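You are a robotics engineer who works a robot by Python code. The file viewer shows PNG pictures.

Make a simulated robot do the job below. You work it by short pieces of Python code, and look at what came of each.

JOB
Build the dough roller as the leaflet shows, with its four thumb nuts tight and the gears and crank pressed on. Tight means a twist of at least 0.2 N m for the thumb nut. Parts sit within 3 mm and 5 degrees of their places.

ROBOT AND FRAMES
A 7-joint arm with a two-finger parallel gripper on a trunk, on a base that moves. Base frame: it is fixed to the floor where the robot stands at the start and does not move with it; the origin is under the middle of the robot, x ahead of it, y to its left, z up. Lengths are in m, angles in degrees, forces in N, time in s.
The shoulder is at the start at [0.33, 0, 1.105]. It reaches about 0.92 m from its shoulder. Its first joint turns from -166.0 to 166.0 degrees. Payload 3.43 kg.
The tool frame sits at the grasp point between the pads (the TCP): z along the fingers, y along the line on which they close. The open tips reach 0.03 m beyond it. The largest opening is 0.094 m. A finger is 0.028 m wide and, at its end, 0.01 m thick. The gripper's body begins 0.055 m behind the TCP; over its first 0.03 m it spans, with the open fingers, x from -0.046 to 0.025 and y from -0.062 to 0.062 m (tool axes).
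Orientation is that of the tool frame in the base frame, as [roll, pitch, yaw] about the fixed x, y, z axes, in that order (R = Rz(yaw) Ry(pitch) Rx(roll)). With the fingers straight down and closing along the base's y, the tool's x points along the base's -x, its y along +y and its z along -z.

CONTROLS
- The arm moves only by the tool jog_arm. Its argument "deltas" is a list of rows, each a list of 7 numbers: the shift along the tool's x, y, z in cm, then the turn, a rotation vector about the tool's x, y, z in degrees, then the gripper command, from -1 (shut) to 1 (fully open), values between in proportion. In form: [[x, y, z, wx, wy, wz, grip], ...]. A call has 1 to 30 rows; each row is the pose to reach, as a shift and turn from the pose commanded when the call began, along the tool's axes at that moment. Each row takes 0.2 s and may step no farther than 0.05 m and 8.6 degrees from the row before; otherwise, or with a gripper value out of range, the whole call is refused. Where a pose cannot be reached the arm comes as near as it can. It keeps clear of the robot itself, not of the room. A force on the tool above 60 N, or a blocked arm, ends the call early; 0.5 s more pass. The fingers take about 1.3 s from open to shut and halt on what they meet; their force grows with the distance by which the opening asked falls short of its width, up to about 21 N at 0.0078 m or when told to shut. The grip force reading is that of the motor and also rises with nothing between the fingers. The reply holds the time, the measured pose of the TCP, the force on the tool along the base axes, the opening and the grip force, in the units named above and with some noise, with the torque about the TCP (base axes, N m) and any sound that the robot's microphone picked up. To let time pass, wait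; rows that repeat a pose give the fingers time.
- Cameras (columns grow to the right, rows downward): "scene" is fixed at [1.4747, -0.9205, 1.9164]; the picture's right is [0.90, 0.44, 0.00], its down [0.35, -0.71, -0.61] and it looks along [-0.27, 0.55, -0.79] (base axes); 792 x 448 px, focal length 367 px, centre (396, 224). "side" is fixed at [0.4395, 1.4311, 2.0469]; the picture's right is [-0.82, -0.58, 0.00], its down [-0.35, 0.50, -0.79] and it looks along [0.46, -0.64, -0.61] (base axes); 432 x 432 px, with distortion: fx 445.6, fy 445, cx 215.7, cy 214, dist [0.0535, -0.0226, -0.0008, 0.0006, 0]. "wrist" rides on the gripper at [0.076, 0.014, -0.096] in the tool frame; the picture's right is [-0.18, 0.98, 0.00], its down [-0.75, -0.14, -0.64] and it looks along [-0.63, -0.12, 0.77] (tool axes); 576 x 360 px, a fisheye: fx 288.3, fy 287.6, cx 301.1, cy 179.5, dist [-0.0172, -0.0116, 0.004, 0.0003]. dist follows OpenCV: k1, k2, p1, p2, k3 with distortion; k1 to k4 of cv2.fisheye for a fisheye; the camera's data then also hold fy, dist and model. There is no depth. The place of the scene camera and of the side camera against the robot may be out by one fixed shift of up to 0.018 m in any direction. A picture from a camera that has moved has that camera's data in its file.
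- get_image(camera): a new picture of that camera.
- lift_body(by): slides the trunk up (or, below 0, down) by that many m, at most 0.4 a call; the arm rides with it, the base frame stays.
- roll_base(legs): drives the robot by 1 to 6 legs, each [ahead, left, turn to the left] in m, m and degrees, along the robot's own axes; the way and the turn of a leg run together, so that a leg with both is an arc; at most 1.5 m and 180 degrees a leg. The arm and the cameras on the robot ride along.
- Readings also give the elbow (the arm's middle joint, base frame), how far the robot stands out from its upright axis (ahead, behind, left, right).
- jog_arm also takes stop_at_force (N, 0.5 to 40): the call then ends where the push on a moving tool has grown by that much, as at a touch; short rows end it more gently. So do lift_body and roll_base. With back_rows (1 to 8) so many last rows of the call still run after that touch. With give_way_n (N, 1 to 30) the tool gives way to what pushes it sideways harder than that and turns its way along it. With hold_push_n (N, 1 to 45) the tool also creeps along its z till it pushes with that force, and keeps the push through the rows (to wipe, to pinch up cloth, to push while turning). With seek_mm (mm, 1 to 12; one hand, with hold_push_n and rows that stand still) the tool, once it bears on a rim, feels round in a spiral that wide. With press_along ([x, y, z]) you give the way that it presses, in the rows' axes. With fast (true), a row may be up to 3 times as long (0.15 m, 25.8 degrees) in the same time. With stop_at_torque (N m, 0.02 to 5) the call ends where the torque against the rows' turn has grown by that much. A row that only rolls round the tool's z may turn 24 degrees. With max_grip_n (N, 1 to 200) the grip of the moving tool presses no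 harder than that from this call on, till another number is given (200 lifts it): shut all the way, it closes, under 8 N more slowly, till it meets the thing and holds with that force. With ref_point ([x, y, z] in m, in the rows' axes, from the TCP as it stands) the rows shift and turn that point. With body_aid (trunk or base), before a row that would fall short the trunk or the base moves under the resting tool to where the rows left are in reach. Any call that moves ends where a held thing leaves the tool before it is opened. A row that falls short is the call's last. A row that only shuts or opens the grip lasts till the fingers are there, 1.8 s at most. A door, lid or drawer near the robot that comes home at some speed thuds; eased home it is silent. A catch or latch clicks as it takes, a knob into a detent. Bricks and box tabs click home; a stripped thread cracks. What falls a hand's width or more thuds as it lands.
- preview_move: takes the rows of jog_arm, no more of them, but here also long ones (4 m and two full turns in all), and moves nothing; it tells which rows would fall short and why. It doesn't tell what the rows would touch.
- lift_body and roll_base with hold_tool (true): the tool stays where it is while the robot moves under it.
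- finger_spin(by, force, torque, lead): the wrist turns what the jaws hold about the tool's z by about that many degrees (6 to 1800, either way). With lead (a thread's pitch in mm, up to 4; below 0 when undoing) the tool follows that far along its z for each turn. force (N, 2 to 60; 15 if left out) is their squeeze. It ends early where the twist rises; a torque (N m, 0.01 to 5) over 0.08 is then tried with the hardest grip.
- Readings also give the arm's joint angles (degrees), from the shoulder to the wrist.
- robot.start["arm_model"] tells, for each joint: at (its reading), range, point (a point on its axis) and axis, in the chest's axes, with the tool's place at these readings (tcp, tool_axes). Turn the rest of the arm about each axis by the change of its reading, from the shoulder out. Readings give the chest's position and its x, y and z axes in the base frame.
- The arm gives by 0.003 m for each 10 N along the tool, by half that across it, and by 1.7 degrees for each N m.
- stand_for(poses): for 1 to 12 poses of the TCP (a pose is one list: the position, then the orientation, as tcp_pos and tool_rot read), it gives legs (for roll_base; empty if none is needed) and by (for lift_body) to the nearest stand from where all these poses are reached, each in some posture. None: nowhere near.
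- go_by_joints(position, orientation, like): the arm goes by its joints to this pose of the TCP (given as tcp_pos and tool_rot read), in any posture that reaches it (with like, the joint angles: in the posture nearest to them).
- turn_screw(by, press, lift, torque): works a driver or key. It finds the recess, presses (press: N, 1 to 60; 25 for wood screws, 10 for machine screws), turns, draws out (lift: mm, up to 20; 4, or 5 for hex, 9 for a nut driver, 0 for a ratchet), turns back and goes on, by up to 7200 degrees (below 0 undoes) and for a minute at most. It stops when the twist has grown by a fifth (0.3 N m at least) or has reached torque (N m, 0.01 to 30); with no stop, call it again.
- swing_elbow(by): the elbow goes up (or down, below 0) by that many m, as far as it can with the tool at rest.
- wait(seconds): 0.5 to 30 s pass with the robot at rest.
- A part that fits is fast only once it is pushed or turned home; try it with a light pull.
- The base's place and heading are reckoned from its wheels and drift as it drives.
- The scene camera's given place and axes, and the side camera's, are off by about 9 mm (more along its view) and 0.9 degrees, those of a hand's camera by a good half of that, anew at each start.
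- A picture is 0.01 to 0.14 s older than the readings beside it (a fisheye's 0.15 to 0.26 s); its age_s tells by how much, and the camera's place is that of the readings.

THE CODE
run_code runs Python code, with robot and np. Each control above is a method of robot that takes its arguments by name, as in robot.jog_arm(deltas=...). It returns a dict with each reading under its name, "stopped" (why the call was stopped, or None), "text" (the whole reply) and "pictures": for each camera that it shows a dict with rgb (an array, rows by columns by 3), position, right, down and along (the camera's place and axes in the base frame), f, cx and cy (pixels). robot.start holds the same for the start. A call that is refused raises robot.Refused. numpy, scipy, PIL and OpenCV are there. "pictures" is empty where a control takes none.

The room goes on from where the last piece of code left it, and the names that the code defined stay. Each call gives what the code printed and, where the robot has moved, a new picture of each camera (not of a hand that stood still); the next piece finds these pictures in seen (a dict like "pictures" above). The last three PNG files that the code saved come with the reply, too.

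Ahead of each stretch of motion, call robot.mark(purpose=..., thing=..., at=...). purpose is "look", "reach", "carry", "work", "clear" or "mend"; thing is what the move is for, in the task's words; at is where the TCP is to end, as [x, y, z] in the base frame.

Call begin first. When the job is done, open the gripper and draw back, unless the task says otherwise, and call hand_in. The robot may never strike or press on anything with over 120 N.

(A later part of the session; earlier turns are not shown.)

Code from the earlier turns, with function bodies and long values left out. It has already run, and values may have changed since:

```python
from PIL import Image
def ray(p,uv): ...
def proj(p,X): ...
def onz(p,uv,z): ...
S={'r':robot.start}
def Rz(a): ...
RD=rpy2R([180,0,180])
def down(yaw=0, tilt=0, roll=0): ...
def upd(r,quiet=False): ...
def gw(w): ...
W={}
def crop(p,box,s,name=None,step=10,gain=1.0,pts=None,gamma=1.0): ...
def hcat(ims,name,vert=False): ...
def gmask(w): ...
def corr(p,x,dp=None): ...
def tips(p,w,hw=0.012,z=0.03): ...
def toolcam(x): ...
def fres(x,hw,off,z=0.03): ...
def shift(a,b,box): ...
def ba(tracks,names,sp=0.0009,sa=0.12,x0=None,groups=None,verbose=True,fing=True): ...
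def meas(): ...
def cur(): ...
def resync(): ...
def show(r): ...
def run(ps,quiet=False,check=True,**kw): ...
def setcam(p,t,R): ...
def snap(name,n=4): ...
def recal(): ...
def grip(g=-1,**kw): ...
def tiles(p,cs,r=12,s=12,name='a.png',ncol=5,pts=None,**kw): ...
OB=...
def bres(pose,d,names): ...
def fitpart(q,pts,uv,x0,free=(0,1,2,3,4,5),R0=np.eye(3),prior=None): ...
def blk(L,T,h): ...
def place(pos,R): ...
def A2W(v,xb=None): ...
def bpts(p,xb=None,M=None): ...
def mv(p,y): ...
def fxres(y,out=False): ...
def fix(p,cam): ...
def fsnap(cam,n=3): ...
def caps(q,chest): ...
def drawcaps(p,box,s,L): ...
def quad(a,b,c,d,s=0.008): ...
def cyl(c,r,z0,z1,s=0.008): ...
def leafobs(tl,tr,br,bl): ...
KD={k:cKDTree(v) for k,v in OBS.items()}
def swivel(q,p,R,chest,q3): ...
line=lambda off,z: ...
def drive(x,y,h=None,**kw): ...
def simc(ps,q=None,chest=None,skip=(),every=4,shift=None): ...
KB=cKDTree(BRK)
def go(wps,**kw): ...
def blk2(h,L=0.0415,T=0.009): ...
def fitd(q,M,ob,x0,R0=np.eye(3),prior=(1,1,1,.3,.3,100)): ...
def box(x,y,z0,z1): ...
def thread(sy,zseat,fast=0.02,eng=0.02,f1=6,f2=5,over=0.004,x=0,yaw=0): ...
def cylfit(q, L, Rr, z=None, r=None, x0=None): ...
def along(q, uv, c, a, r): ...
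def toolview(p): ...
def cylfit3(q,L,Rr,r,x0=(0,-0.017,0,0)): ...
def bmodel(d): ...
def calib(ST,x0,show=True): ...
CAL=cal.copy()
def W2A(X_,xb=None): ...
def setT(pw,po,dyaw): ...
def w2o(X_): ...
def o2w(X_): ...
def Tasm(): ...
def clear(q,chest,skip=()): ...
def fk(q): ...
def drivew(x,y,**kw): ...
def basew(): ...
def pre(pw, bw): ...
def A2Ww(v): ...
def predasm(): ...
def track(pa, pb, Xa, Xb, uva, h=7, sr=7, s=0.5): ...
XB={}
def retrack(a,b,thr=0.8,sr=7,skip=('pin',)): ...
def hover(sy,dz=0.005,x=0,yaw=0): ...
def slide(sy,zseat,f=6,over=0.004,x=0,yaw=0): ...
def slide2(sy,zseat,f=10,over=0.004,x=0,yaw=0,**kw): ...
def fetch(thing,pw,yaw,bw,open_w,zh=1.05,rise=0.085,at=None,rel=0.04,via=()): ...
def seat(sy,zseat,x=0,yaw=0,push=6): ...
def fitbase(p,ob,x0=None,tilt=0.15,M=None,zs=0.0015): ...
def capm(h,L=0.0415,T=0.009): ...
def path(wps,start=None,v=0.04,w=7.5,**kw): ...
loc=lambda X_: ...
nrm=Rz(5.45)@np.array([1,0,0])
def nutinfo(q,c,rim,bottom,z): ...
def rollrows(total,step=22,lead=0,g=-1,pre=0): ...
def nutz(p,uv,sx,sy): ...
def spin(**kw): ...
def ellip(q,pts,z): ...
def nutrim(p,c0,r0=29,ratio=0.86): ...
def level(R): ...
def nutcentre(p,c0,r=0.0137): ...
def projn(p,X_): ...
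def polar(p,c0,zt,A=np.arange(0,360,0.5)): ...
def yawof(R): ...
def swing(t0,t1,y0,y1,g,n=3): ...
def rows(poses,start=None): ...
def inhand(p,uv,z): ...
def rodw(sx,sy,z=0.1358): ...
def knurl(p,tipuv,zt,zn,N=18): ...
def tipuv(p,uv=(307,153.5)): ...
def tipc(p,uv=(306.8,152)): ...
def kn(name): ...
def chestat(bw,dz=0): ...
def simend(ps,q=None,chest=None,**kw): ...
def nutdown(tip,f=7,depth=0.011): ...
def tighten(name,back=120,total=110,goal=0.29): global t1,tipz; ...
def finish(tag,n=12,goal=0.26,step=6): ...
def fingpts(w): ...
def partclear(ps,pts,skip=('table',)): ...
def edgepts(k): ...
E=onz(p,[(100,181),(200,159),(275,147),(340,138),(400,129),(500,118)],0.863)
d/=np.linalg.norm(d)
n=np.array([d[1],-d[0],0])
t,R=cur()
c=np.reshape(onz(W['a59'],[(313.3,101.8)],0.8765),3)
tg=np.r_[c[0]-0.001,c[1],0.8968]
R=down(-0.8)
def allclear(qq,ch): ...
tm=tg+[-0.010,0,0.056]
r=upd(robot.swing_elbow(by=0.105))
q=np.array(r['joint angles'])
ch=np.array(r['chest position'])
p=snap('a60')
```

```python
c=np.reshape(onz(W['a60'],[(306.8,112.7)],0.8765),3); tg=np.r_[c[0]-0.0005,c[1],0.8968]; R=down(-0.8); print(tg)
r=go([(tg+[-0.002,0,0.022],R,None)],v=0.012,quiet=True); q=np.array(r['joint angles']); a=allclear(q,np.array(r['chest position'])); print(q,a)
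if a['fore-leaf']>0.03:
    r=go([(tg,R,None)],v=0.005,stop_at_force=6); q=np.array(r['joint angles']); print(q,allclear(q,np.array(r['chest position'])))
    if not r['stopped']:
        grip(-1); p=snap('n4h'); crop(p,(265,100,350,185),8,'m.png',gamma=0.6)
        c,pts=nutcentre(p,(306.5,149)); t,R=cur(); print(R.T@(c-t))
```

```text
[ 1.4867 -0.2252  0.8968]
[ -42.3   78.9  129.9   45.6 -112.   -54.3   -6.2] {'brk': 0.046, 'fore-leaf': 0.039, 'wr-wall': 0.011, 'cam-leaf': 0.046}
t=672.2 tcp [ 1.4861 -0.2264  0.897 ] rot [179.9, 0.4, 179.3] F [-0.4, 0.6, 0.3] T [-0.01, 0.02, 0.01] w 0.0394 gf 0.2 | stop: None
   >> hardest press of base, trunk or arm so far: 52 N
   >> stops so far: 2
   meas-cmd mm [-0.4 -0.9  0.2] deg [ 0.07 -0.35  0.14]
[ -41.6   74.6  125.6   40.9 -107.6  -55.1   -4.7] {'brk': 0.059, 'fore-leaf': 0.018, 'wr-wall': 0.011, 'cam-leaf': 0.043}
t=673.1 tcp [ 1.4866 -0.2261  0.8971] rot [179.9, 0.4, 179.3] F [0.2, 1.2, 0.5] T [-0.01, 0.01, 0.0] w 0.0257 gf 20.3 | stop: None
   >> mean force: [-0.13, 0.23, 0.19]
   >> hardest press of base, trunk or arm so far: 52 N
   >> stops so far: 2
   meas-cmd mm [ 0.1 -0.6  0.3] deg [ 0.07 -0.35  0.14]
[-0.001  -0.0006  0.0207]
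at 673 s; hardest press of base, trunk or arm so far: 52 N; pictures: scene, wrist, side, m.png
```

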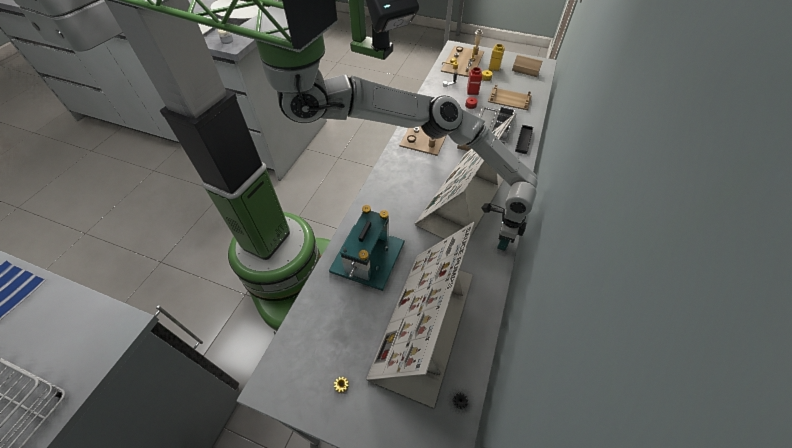

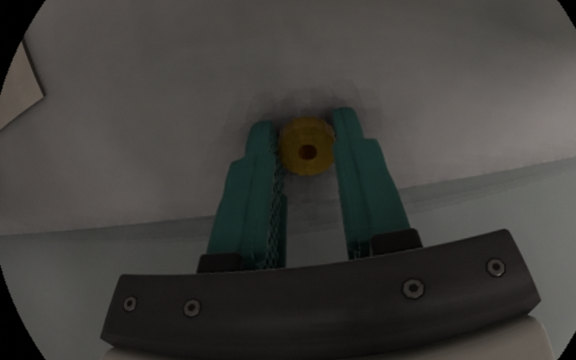

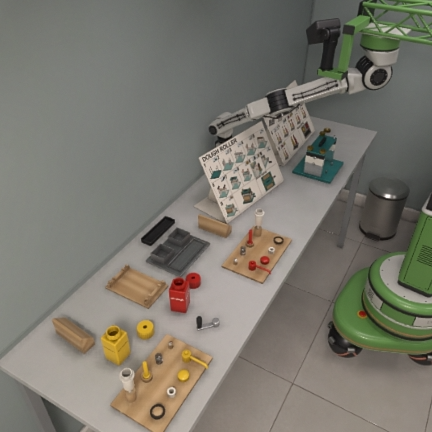

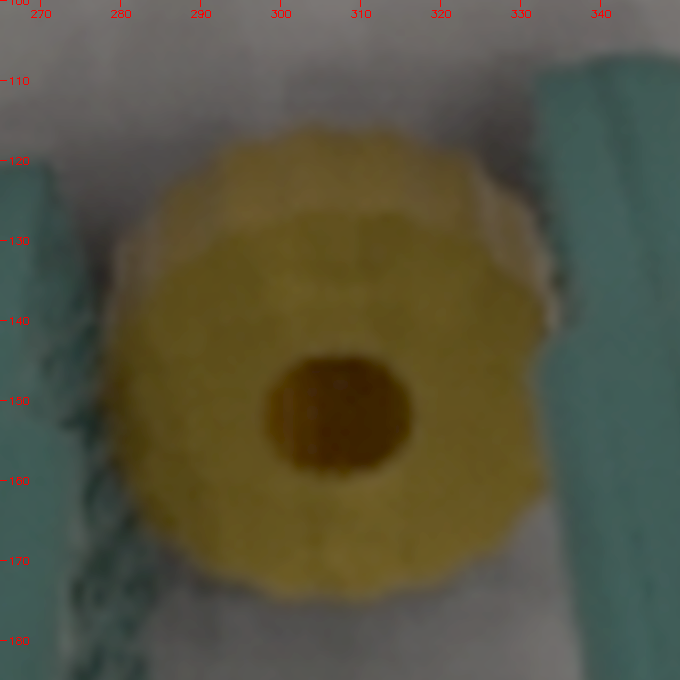

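```python
robot.mark(purpose='carry',thing='thumb nut',at=list(w2o(rodw(-1,-1))+[0,0,0.025]))
t,R=cur()
r=go([(t+[-0.005,0,0.03],None,None),(t+[-0.018,-0.002,0.08],None,None)],v=0.025,blend=0.01); q=np.array(r['joint angles']); ch=np.array(r['chest position']); print(q,r['elbow'],allclear(q,ch))
r=upd(robot.swing_elbow(by=float(1.235-r['elbow'][2]))); q=np.array(r['joint angles']); print(q,r['elbow'],allclear(q,ch)); resync()
z=1.125; bw=(0.432,-0.24); tgt=rodw(-1,-1)+[0,0,0.06]; T_=S['T'][2]
wp=[(w2o([1.478,-0.128,1.06]),None,None),(w2o([1.46,-0.155,z-0.01]),None,None),(w2o([1.40,-0.214,z]),None,None),(w2o([1.345,-0.245,z]),None,None),(w2o([1.28,-0.28,z-0.01]),None,None),(pre(tgt,bw),down(5+T_),None)]
print(partclear(path(wp,v=0.005,blend=0.02),fingpts(0.026)))
ps=path(wp,v=0.033,blend=0.02); simc(ps,every=2,skip=('table',)); print(robot.preview_move(deltas=rows(ps))['text'][:200])
```

```text
t=674.6 tcp [ 1.4658 -0.2266  0.9761] rot [179.9, 0.4, 179.3] F [-1.1, 0.8, -0.6] T [-0.01, -0.06, -0.04] w 0.0257 gf 21.3 | stop: None
   >> hardest press of base, trunk or arm so far: 52 N
   >> stops so far: 2
   meas-cmd mm [-2.1  0.3  0.1] deg [ 0.04 -0.35  0.19]
[ -48.9   85.1  123.7   60.1 -103.6  -58.3  -14.9] [1.1985, -0.1229, 1.3465] {'brk': 0.014, 'fore-leaf': 0.076, 'wr-wall': 0.018, 'cam-leaf': 0.04}
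t=676.2 tcp [ 1.4662 -0.2265  0.9761] rot [179.8, 0.4, 179.3] F [0.3, -1.3, 0.2] T [0.0, 0.0, -0.02] w 0.0257 gf 20.7 | stop: None
   >> hardest press of base, trunk or arm so far: 52 N
   >> stops so far: 2
[-54.6  64.1  83.8  60.8 -64.2 -82.3 -12.5] [1.157, -0.1257, 1.2376] {'brk': 0.063, 'fore-leaf': 0.029, 'wr-wall': 0.02, 'cam-leaf': 0.041}
[((0.018, 53), 'dough'), ((0.019, 53), 'sauce'), ((0.068, 0), 'wall')]
0 [ 1.466 -0.228  0.994] [-56.  65.  84.  63. -65. -84. -14.] e0.000 [ 1.16 -0.12  1.25] (0.021, 'wrist', 'wall')
2 [ 1.463 -0.232  1.057] [-57.  70.  83.  70. -69. -89. -17.] e0.000 [ 1.16 -0.1   1.28] (0.021, 'wrist', 'wall')
4 [ 1.443 -0.256  1.11 ] [-59.  74.  82.  79. -72. -94. -24.] e0.000 [ 1.16 -0.09  1.3 ] (0.03, 'upper', 'bracket')
6 [ 1.397 -0.294  1.122] [-61.  75.  85.  92. -75. -95. -35.] e0.000 [ 1.15 -0.08  1.31] (0.027, 'upper', 'bracket')
8 [ 1.343 -0.325  1.125] [-64.  75.  88. 104. -76. -95. -45.] e0.000 [ 1.13 -0.07  1.31] (0.025, 'upper', 'bracket')
10 [ 1.285 -0.349  1.12 ] [-66.  76.  92. 115. -76. -94. -56.] e0.000 [ 1.12 -0.06  1.31] (0.024, 'upper', 'bracket')
12 [ 1.246 -0.389  1.11 ] [-62.  76.  95. 122. -75. -93. -66.] e0.000 [ 1.14 -0.08  1.31] (0.026, 'upper', 'bracket')
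14 [ 1.233 -0.45   1.099] [-52.  75.  96. 121. -74. -92. -76.] e0.000 [ 1.19 -0.12  1.3 ] (0.035, 'upper', 'bracket')
16 [ 1.22  -0.511  1.088] [-41.  75.  97. 119. -73. -91. -85.] e0.000 [ 1.22 -0.18  1.3 ] (0.056, 'upper', 'bracket')
18 [ 1.209 -0.564  1.078] [-31.  74.  97. 115. -73. -90. -91.] e0.000 [ 1.25 -0.24  1.29] (0.078, 'upper', 'bracket')
19 [ 1.207 -0.575  1.076] [-29.  74.  98. 114. -73. -90. -92.] e0.000 [ 1.25 -0.25  1.29] (0.082, 'upper', 'bracket')
worst (0.02, 'wrist', 'wall')
every row is in reach
at 676 s; hardest press of base, trunk or arm so far: 52 N; pictures: scene, wrist, side
```

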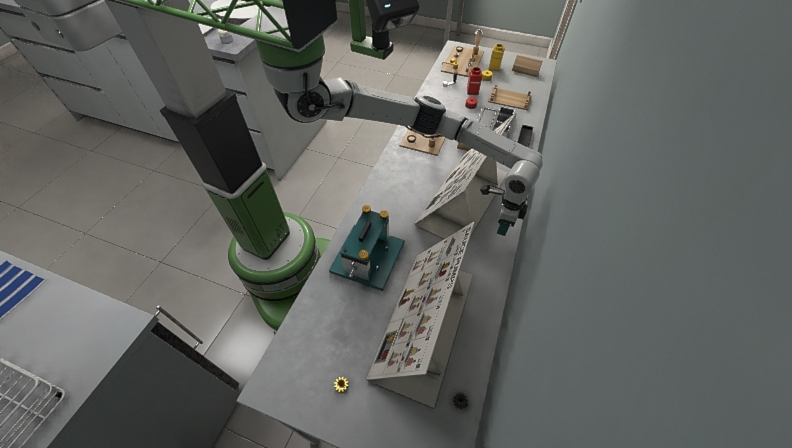

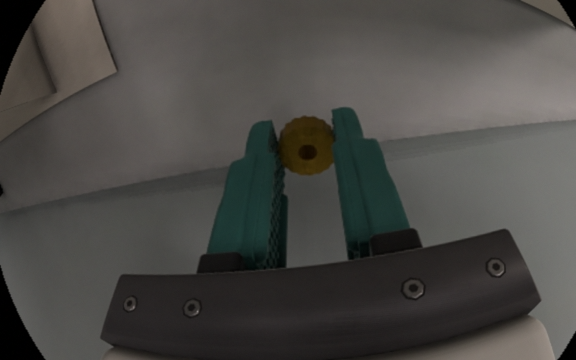

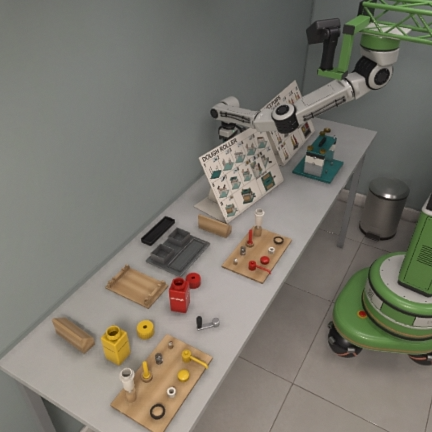

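```python
r=run(ps); assert not r['stopped']
drivew(*bw); upd(robot.wait(seconds=0.5),True); predasm(); print(S['r']['joint angles'])
p=snap('a61'); b=bpts(p)
ks=[k for k in b if k.startswith(('tip','cor','ptop'))]
crop(p,(0,0,576,360),2.5,'a.png',step=50,pts=[b[k] for k in ks],gamma=0.8)
print({k:b[k].round(1) for k in ks})
```

```text
t=680.6 tcp [ 1.2058 -0.5756  1.0776] rot [179.9, -0.3, 179.4] F [-1.2, 0.2, -0.4] T [0.02, 0.0, 0.02] w 0.0257 gf 20.7 | stop: None
   >> hardest press of base, trunk or arm so far: 52 N
   >> stops so far: 2
   meas-cmd mm [-0.5 -0.7  0.9] deg [ 0.02  0.25 -0.05]
t=682.4 tcp [ 1.0408 -0.5123  1.0768] rot [180.0, -0.2, 179.3] F [-0.2, 0.1, -0.1] T [-0.01, -0.02, -0.03] w 0.0257 gf 21.2 | stop: None
   >> hardest press of base, trunk or arm so far: 52 N
   >> stops so far: 2
[-30.0, 67.2, 91.9, 113.8, -68.5, -97.4, -88.9]
{'tipnl': array([533.4,  90.3]), 'cornl': array([464. , -15.8]), 'ptopnl': array([423.8,  22.7]), 'tipnr': array([311. , 112.8]), 'cornr': array([274.6,  -2.8]), 'ptopnr': array([344.1,  29. ]), 'tipfl': array([517.7, 157.7]), 'corfl': array([459.3, 132.8]), 'ptopfl': array([424.7, 114. ]), 'tipfr': array([325.6, 189. ]), 'corfr': array([310. , 154.5]), 'ptopfr': array([356.1, 123.1])}
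at 683 s; hardest press of base, trunk or arm so far: 52 N; pictures: scene, wrist, side, a.png
```

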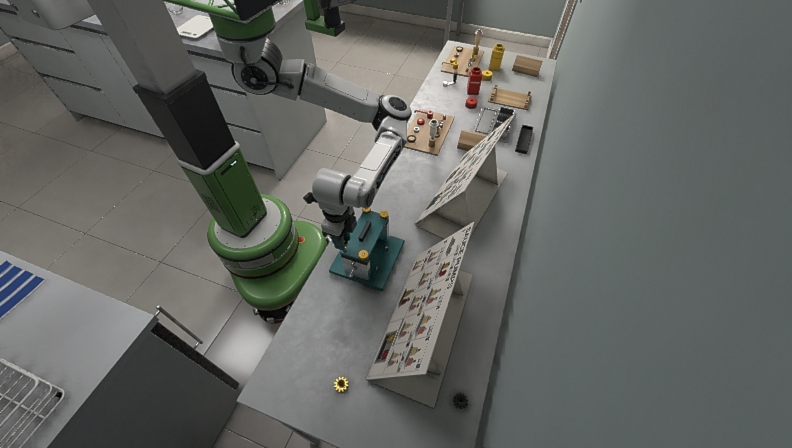

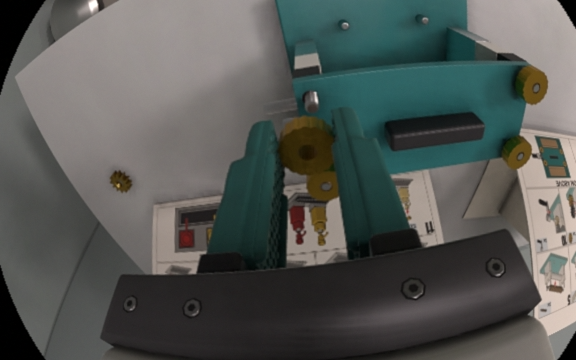

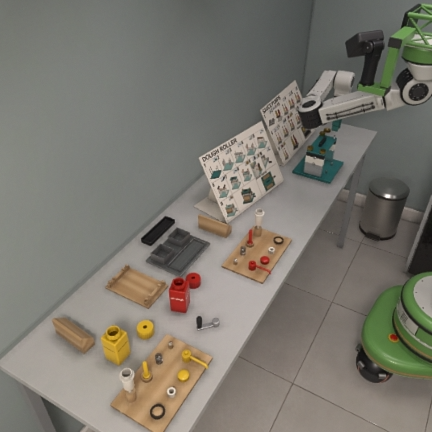

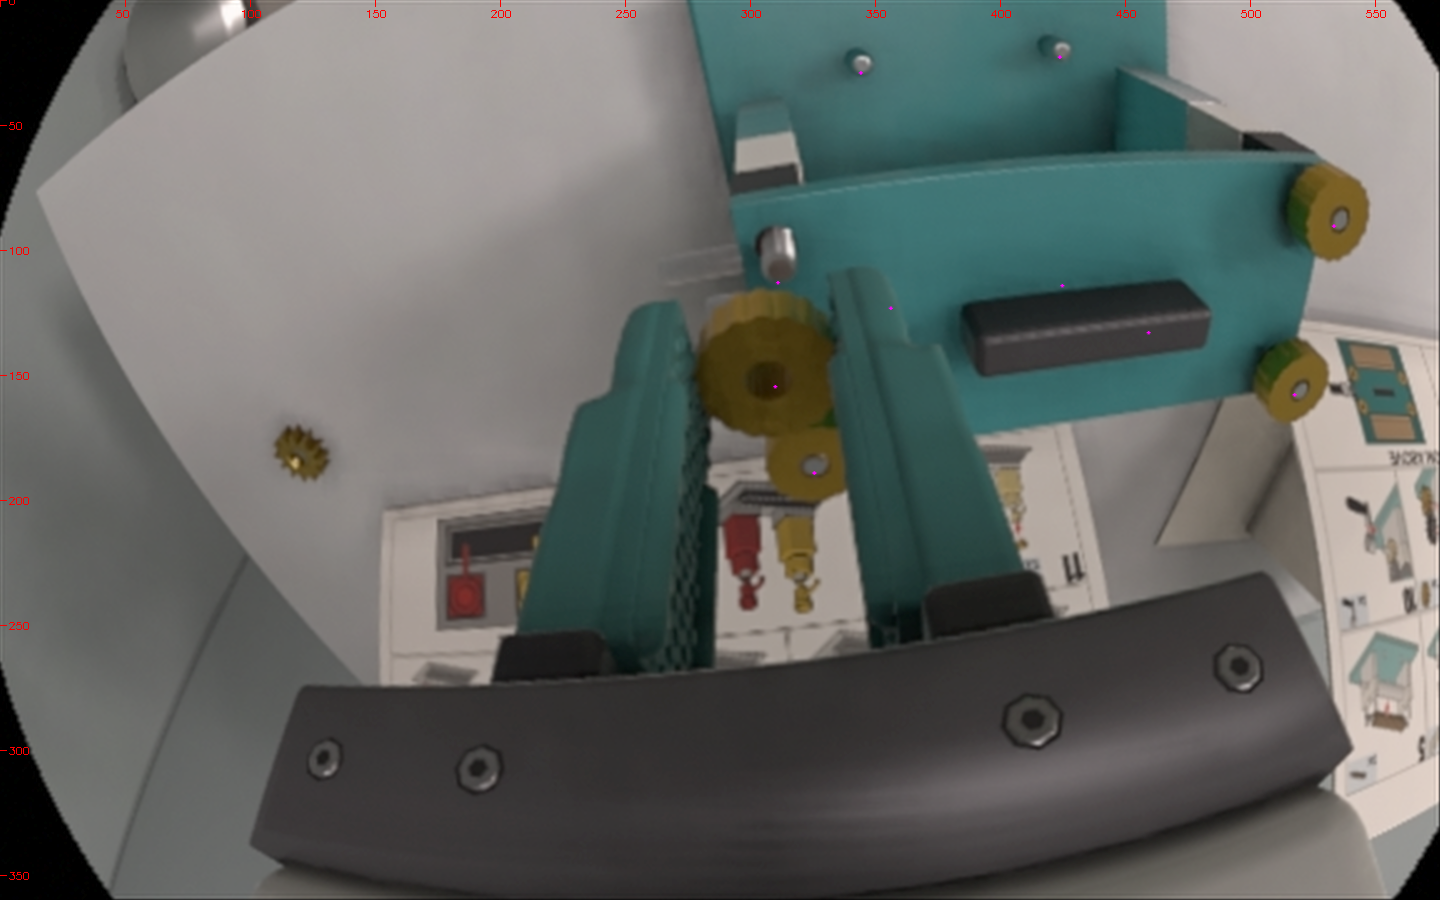

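```python
p=W['a61']
cs=[(311.5,104),(325.7,186),(535.7,87.5),(519.5,156),(344.5,25),(424.5,20)]
hcat([crop(p,(u-12,v-12,u+12,v+12),12,step=5,gamma=0.8) for u,v in cs],'b.png')
c,pts=nutcentre(p,(306.5,150)); t,R=cur(); print(R.T@(c-t))
crop(p,(270,108,345,182),8,'c.png',pts=pts,gamma=0.6)
```

```text
[-0.0019 -0.0007  0.0213]
at 683 s; hardest press of base, trunk or arm so far: 52 N; pictures: b.png, c.png
```

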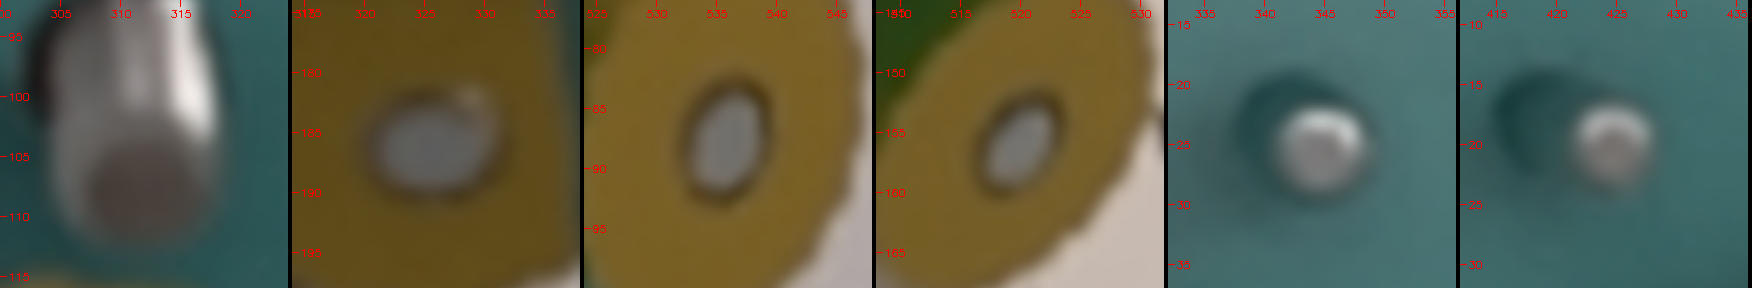

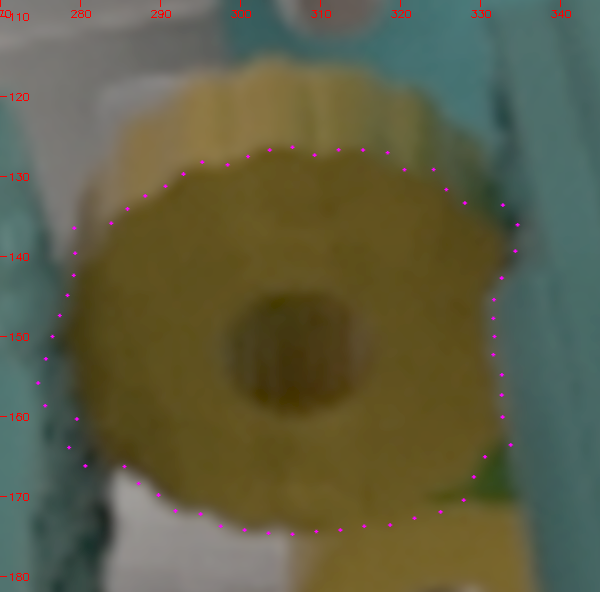

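```python
p=W['a61']
ob={'tipnr':(312.0,107.8),'tipfr':(325.3,186.4),'tipnl':(535.7,87.9),'tipfl':(519.9,156.2),'ptopnr':(344.4,26.2),'ptopnl':(424.7,21)}
xb,_=fitbase(p,ob,tilt=0.15); S['asm']=xb; XB['a61']=xb; OB['a61']=ob; Tasm()
h=inhand(p,(307.2,152),0.021); tipz=A2W([-.03,-.08,.1358])[2]; tip=np.reshape(onz(p,[ob['tipnr']],tipz),3); print(h, A2W([-.03,-.08,.1358]), tip)
S['held']=(np.array([h[0],h[1],0.035]),RD)
nutdown(tip,f=7,depth=0.0125)
p=snap('a62'); crop(p,(265,100,350,185),7,'d.png',gamma=0.6); c,pts=nutcentre(p,(306.5,150)); t,R=cur(); print(R.T@(c-t), W2A(c))
```

```text
base [ 1.0714 -0.4289  0.8816 -0.1566 -0.2083 -1.1601] rms 0.24 max 0.40
[-0.0017 -0.0001  0.021 ] [ 1.0393 -0.5079  1.0175] [ 1.0393 -0.5076  1.0175]
corr [ -3.4794   4.4799 -24.2738]
t=685.9 tcp [ 1.0391 -0.5071  1.0397] rot [-179.9, -0.3, 179.3] F [1.9, -2.6, -0.3] T [0.02, -0.06, 0.0] w 0.0257 gf 20.7 | stop: None
   >> hardest press of base, trunk or arm so far: 52 N
   >> stops so far: 2
   meas-cmd mm [1.4 0.8 0.4] deg [-0.06  0.24 -0.03]
nut bottom vs tip mm [  1.3566   0.798  -12.0963]
[-0.0016 -0.0008  0.0208] [-0.0301 -0.0804  0.1375]
at 686 s; hardest press of base, trunk or arm so far: 52 N; pictures: scene, wrist, side, d.png
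```

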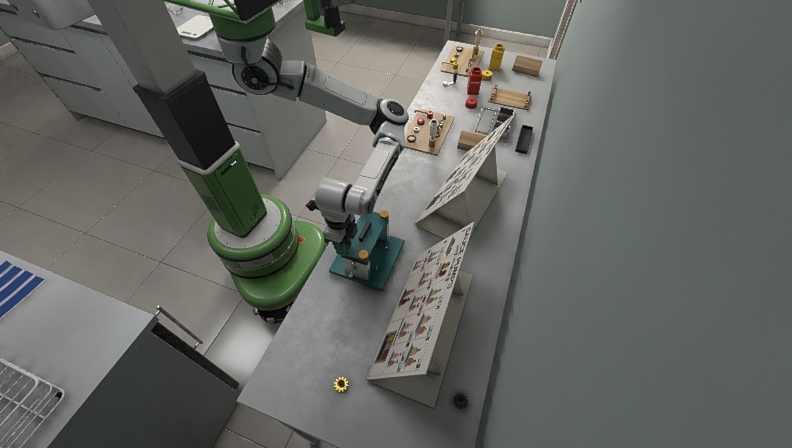

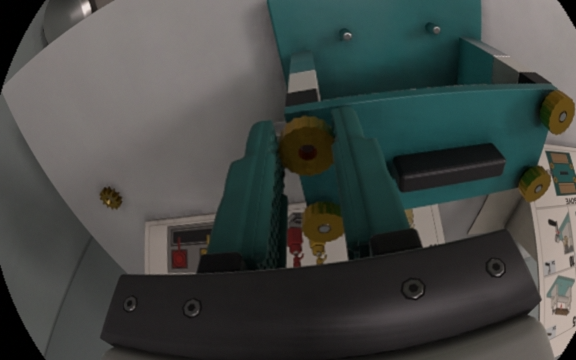

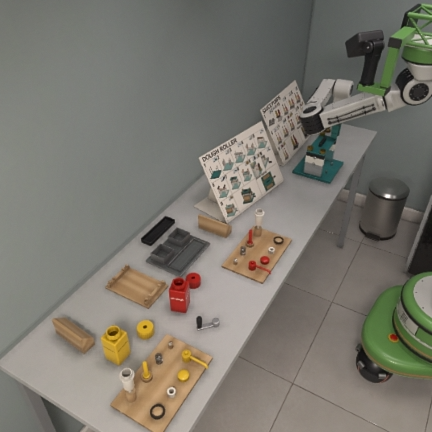

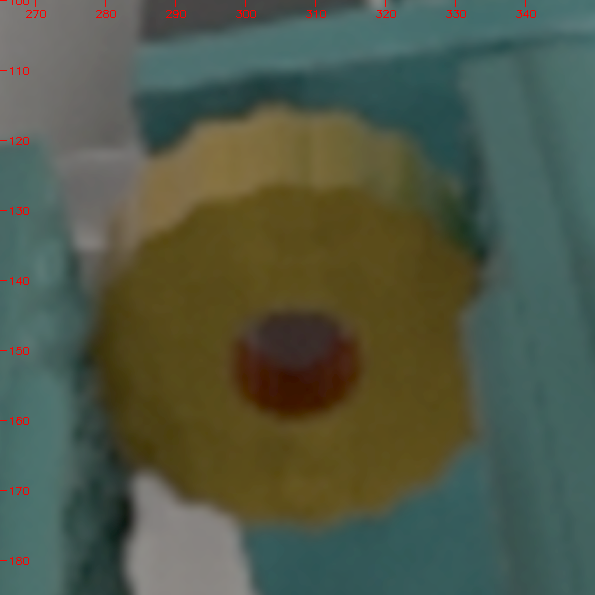

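```python
t,R=meas(); R=down(yawof(R)); t2=t+R@np.array([-0.0016,-0.0001,0.0015])+np.array([0.0003,-0.0004,0])
robot.mark(purpose='work',thing='thumb nut',at=list(t2-[0,0,0.005]))
c0=cur()[0]
run([(c0,R,gw(0.034)),(c0,R,gw(0.034)),(t2,R,gw(0.034))],quiet=True,check=False)
r=spin(by=1500,force=21,torque=0.25,lead=1.25)
p=snap('a63'); crop(p,(240,90,380,200),6,'f.png',gamma=0.7); c,pts=nutcentre(p,(306.5,150)); t,R=cur(); print(R.T@(c-t), W2A(c), tipc(p),r['joint angles'])
```

```text
t=754.9 tcp [ 1.0423 -0.5067  1.0345] rot [179.8, 0.8, -39.4] F [-0.3, 0.7, 0.0] T [-0.01, -0.02, 0.02] w 0.0404 gf 0.1 | stop: the twist at the wrist rose to the torque asked for
   >> mean force: [-0.15, 0.08, 0.21]
   >> hardest press of base, trunk or arm so far: 52 N
   >> stops so far: 2
   >> fingers rolled: 1116.0
   >> strokes: 8
   >> stopped: the twist at the wrist rose to the torque asked for
[-0.0009  0.0001  0.0199] [-0.0276 -0.0794  0.133 ] [307.2203 152.1525] [-30.4, 68.7, 99.4, 111.1, -67.6, -89.8, 130.1]
at 755 s; hardest press of base, trunk or arm so far: 52 N; pictures: scene, wrist, side, f.png
```

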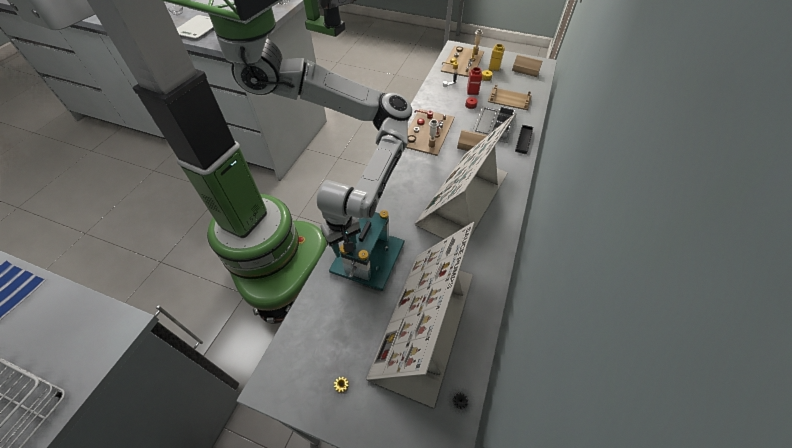

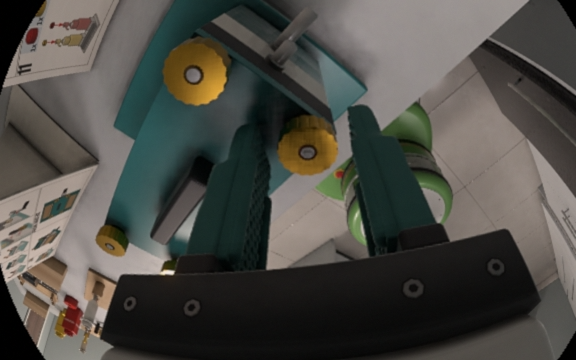

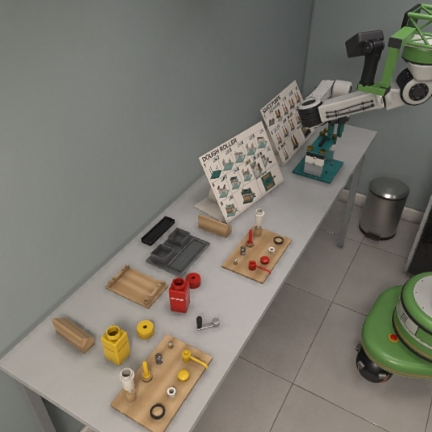

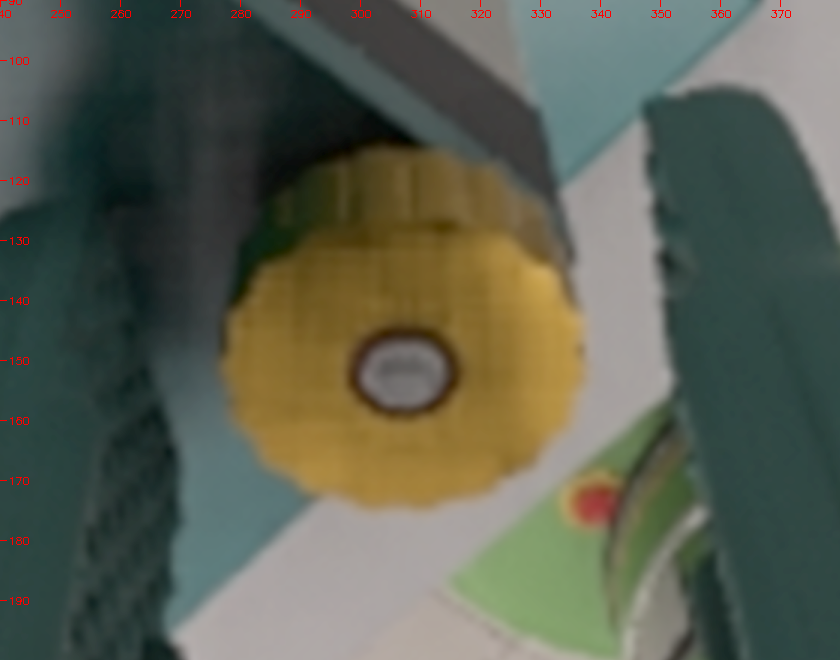

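```python
p=W['a63']; c,pts=nutcentre(p,(306.5,150)); t,R=cur(); tipz=c[2]+0.0008
C=np.reshape(onz(p,[tipc(p)],tipz),3); t1=np.r_[C[:2],tipz+0.0172]; R=down(yawof(R)); kn('a63')
run([(t1,R,gw(0.036)),(t1,R,-1)],quiet=True,check=False); r=grip(-1,quiet=True); print(r['torque'])
r=finish('a64',n=6)
```

```text
a63 [307.2 152.2] [140.5, 14.01, 0.208, -1.9]
[0.02, -0.01, 0.03]
756.7 [179.9, 0.2, -45.1] [0.04, 0.03, 0.24] 0.0257 [1.5, 1.4, 2.2] a64_0 [307.  153.5] [134.8, 13.77, 0.214, -5.3]
757.3 [-179.9, 0.2, -51.1] [-0.01, -0.03, 0.3] 0.0257 [-0.6, 0.9, 1.5] a64_1 [306.7 153.1] [128.9, 13.91, 0.206, 9.7]
[-30.1, 70.2, 100.8, 111.5, -67.7, -87.9, 140.5] []
at 757 s; hardest press of base, trunk or arm so far: 52 N; pictures: scene, wrist, side
```

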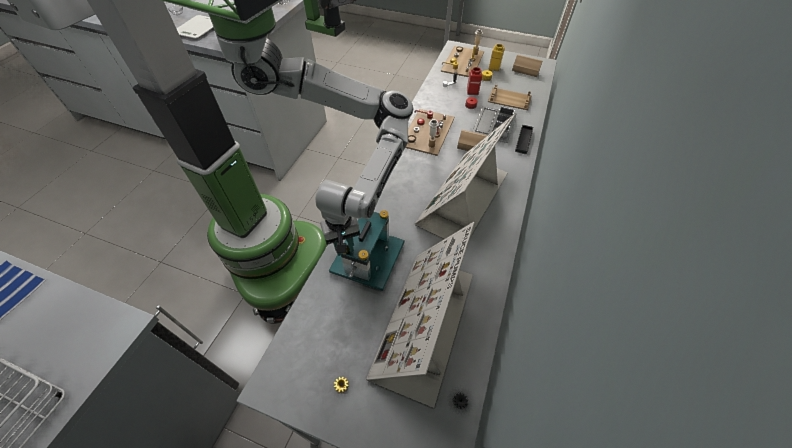

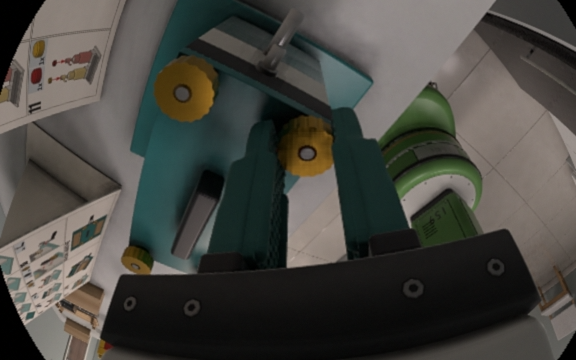

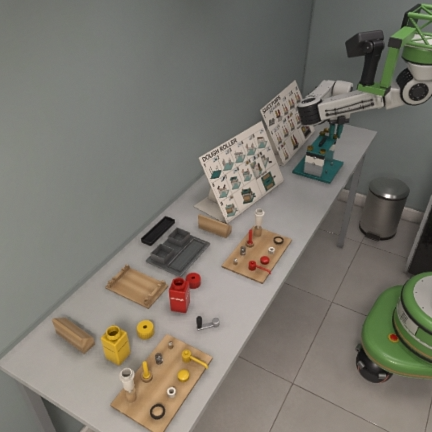

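```python
p=snap('a65')
hcat([crop(W['a65'],(245,0,325,85),7,gamma=0.7),crop(W['a63'],(255,0,335,85),7,gamma=0.7),crop(W['a49_1'],(330,45,410,130),7,gamma=0.7)],'a.png')
p=W['a58']; im=crop(p,(365,55,535,150),9,step=0,gamma=0.8); Image.fromarray(im[::-1,::-1]).save('b.png')
im=crop(p,(370,0,576,95),8,step=0,gamma=0.8); Image.fromarray(im[::-1,::-1]).save('c.png')
```

```text
at 757 s; hardest press of base, trunk or arm so far: 52 N; pictures: a.png, b.png, c.png
```

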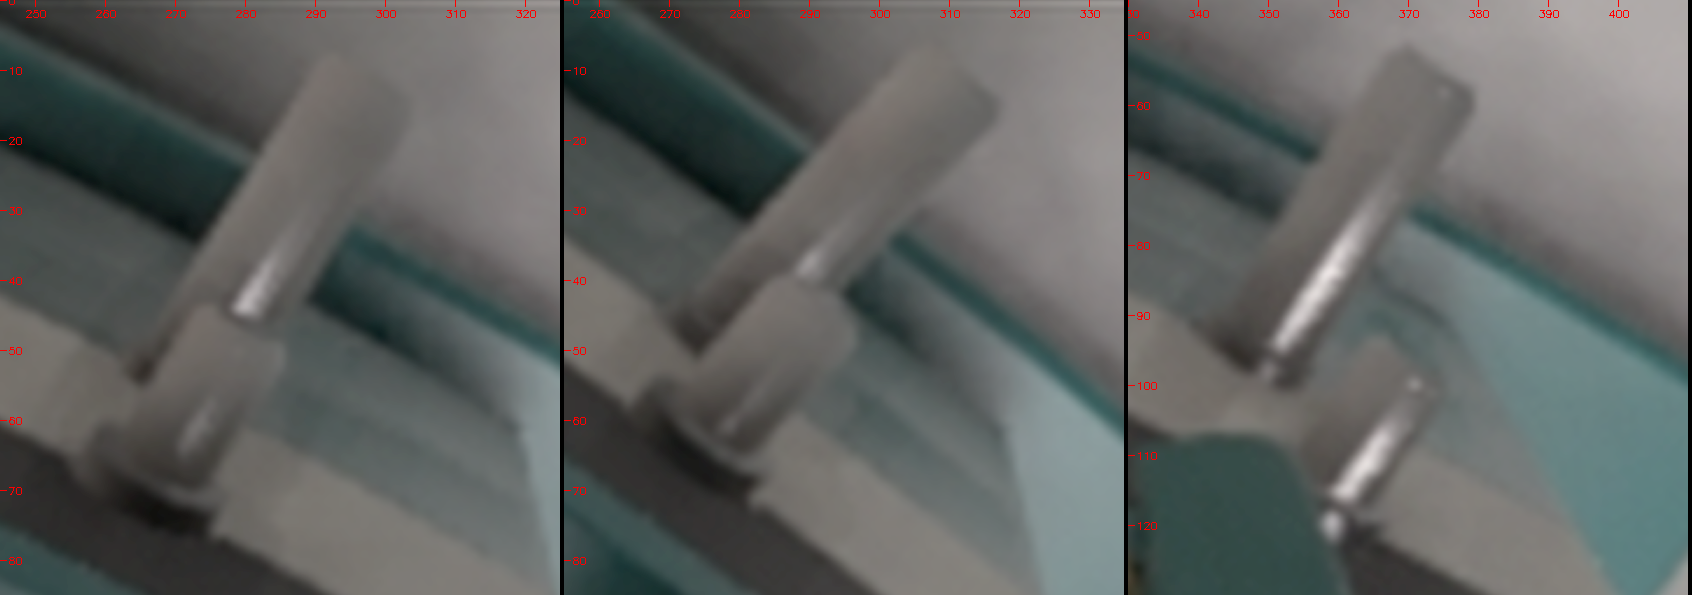

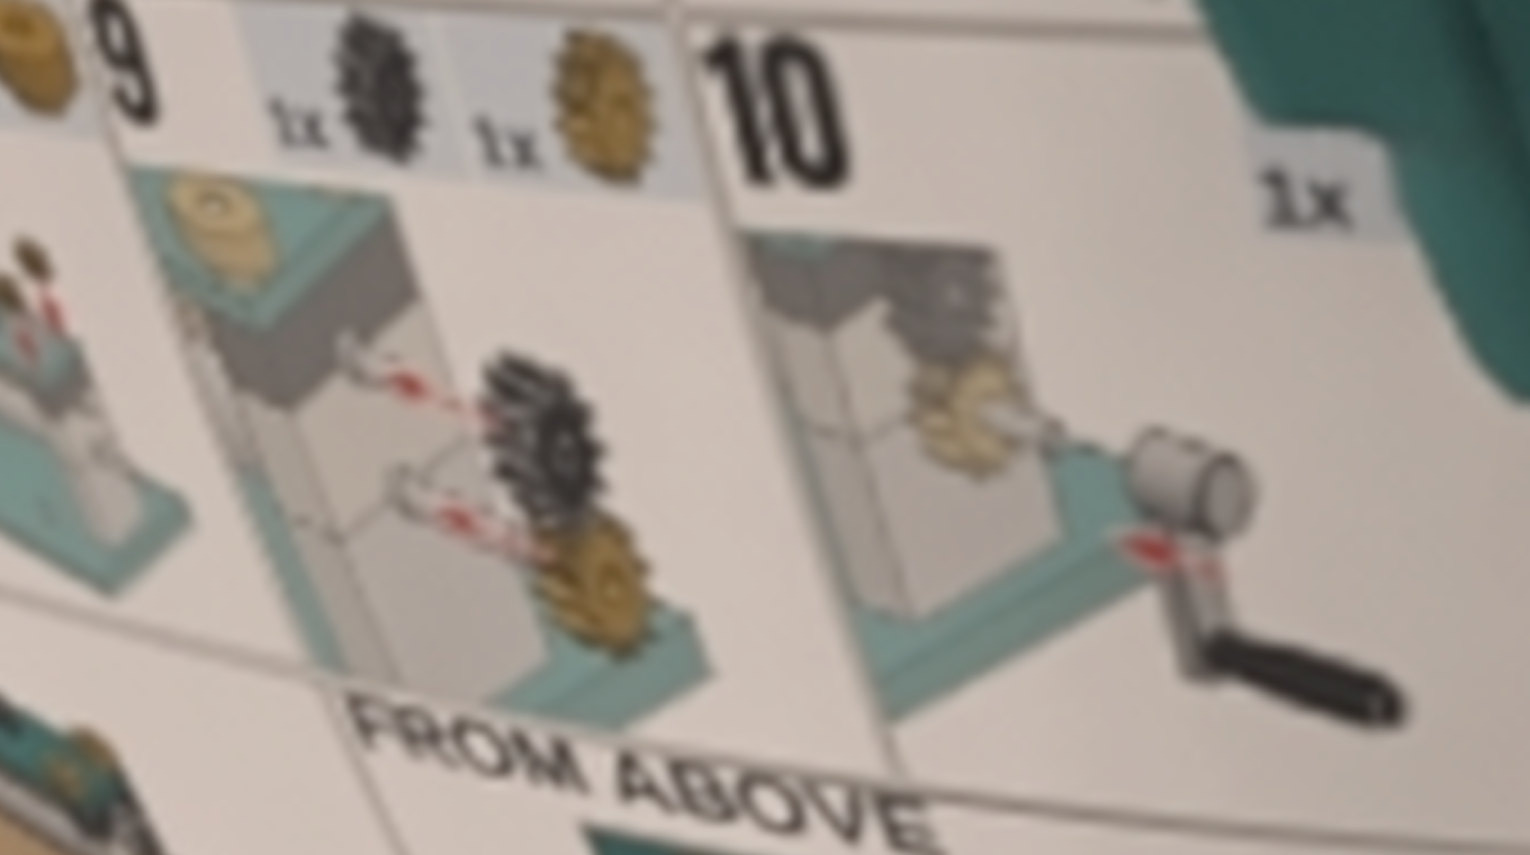

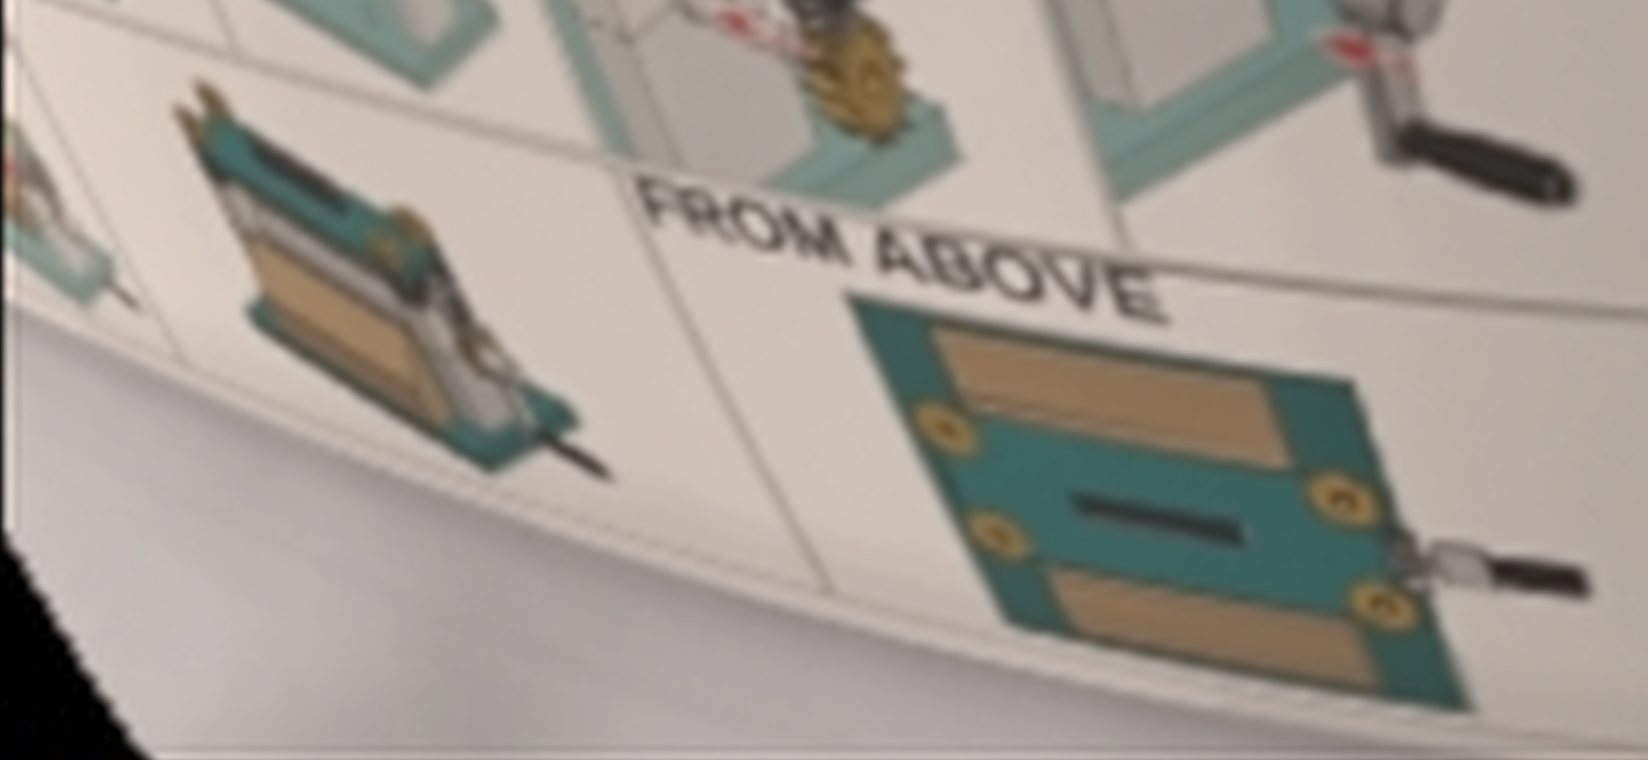

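```python
p=W['a63']; q=dict(p); tcam=toolcam(CAL)
for k in('position','right','down','along'): q[k]=tcam[k]
def onplane(q,uv,axis,val):
    d=np.array([ray(q,u) for u in uv]); s=(val-q['position'][axis])/d[:,axis]; return q['position']+s[:,None]*d
hcat([crop(W['a41'],(215,110,285,280),6,gamma=0.6),crop(W['a41'],(345,95,415,265),6,gamma=0.6)],'a.png')
print(W['a41']['w'])
# leaflet supports
P=W['a51']; print('dough plate corner, triangle foot',o2w(onz(P,[(206,101),(123,107)],0.865)))
P=W['a59']; print('sauce plate corner, triangle foot',o2w(onz(P,[(132,65),(70,84)],0.865)))
sc=fsnap('scene'); crop(sc,(320,290,490,430),7,'b.png',gamma=0.7,step=10)
```

```text
0.0498
dough plate corner, triangle foot [[1.4252 0.2327 0.865 ]
 [1.4078 0.1499 0.865 ]]
sauce plate corner, triangle foot [[ 1.447  -0.2703  0.865 ]
 [ 1.4437 -0.3561  0.865 ]]
at 757 s; hardest press of base, trunk or arm so far: 52 N; pictures: a.png, b.png
```

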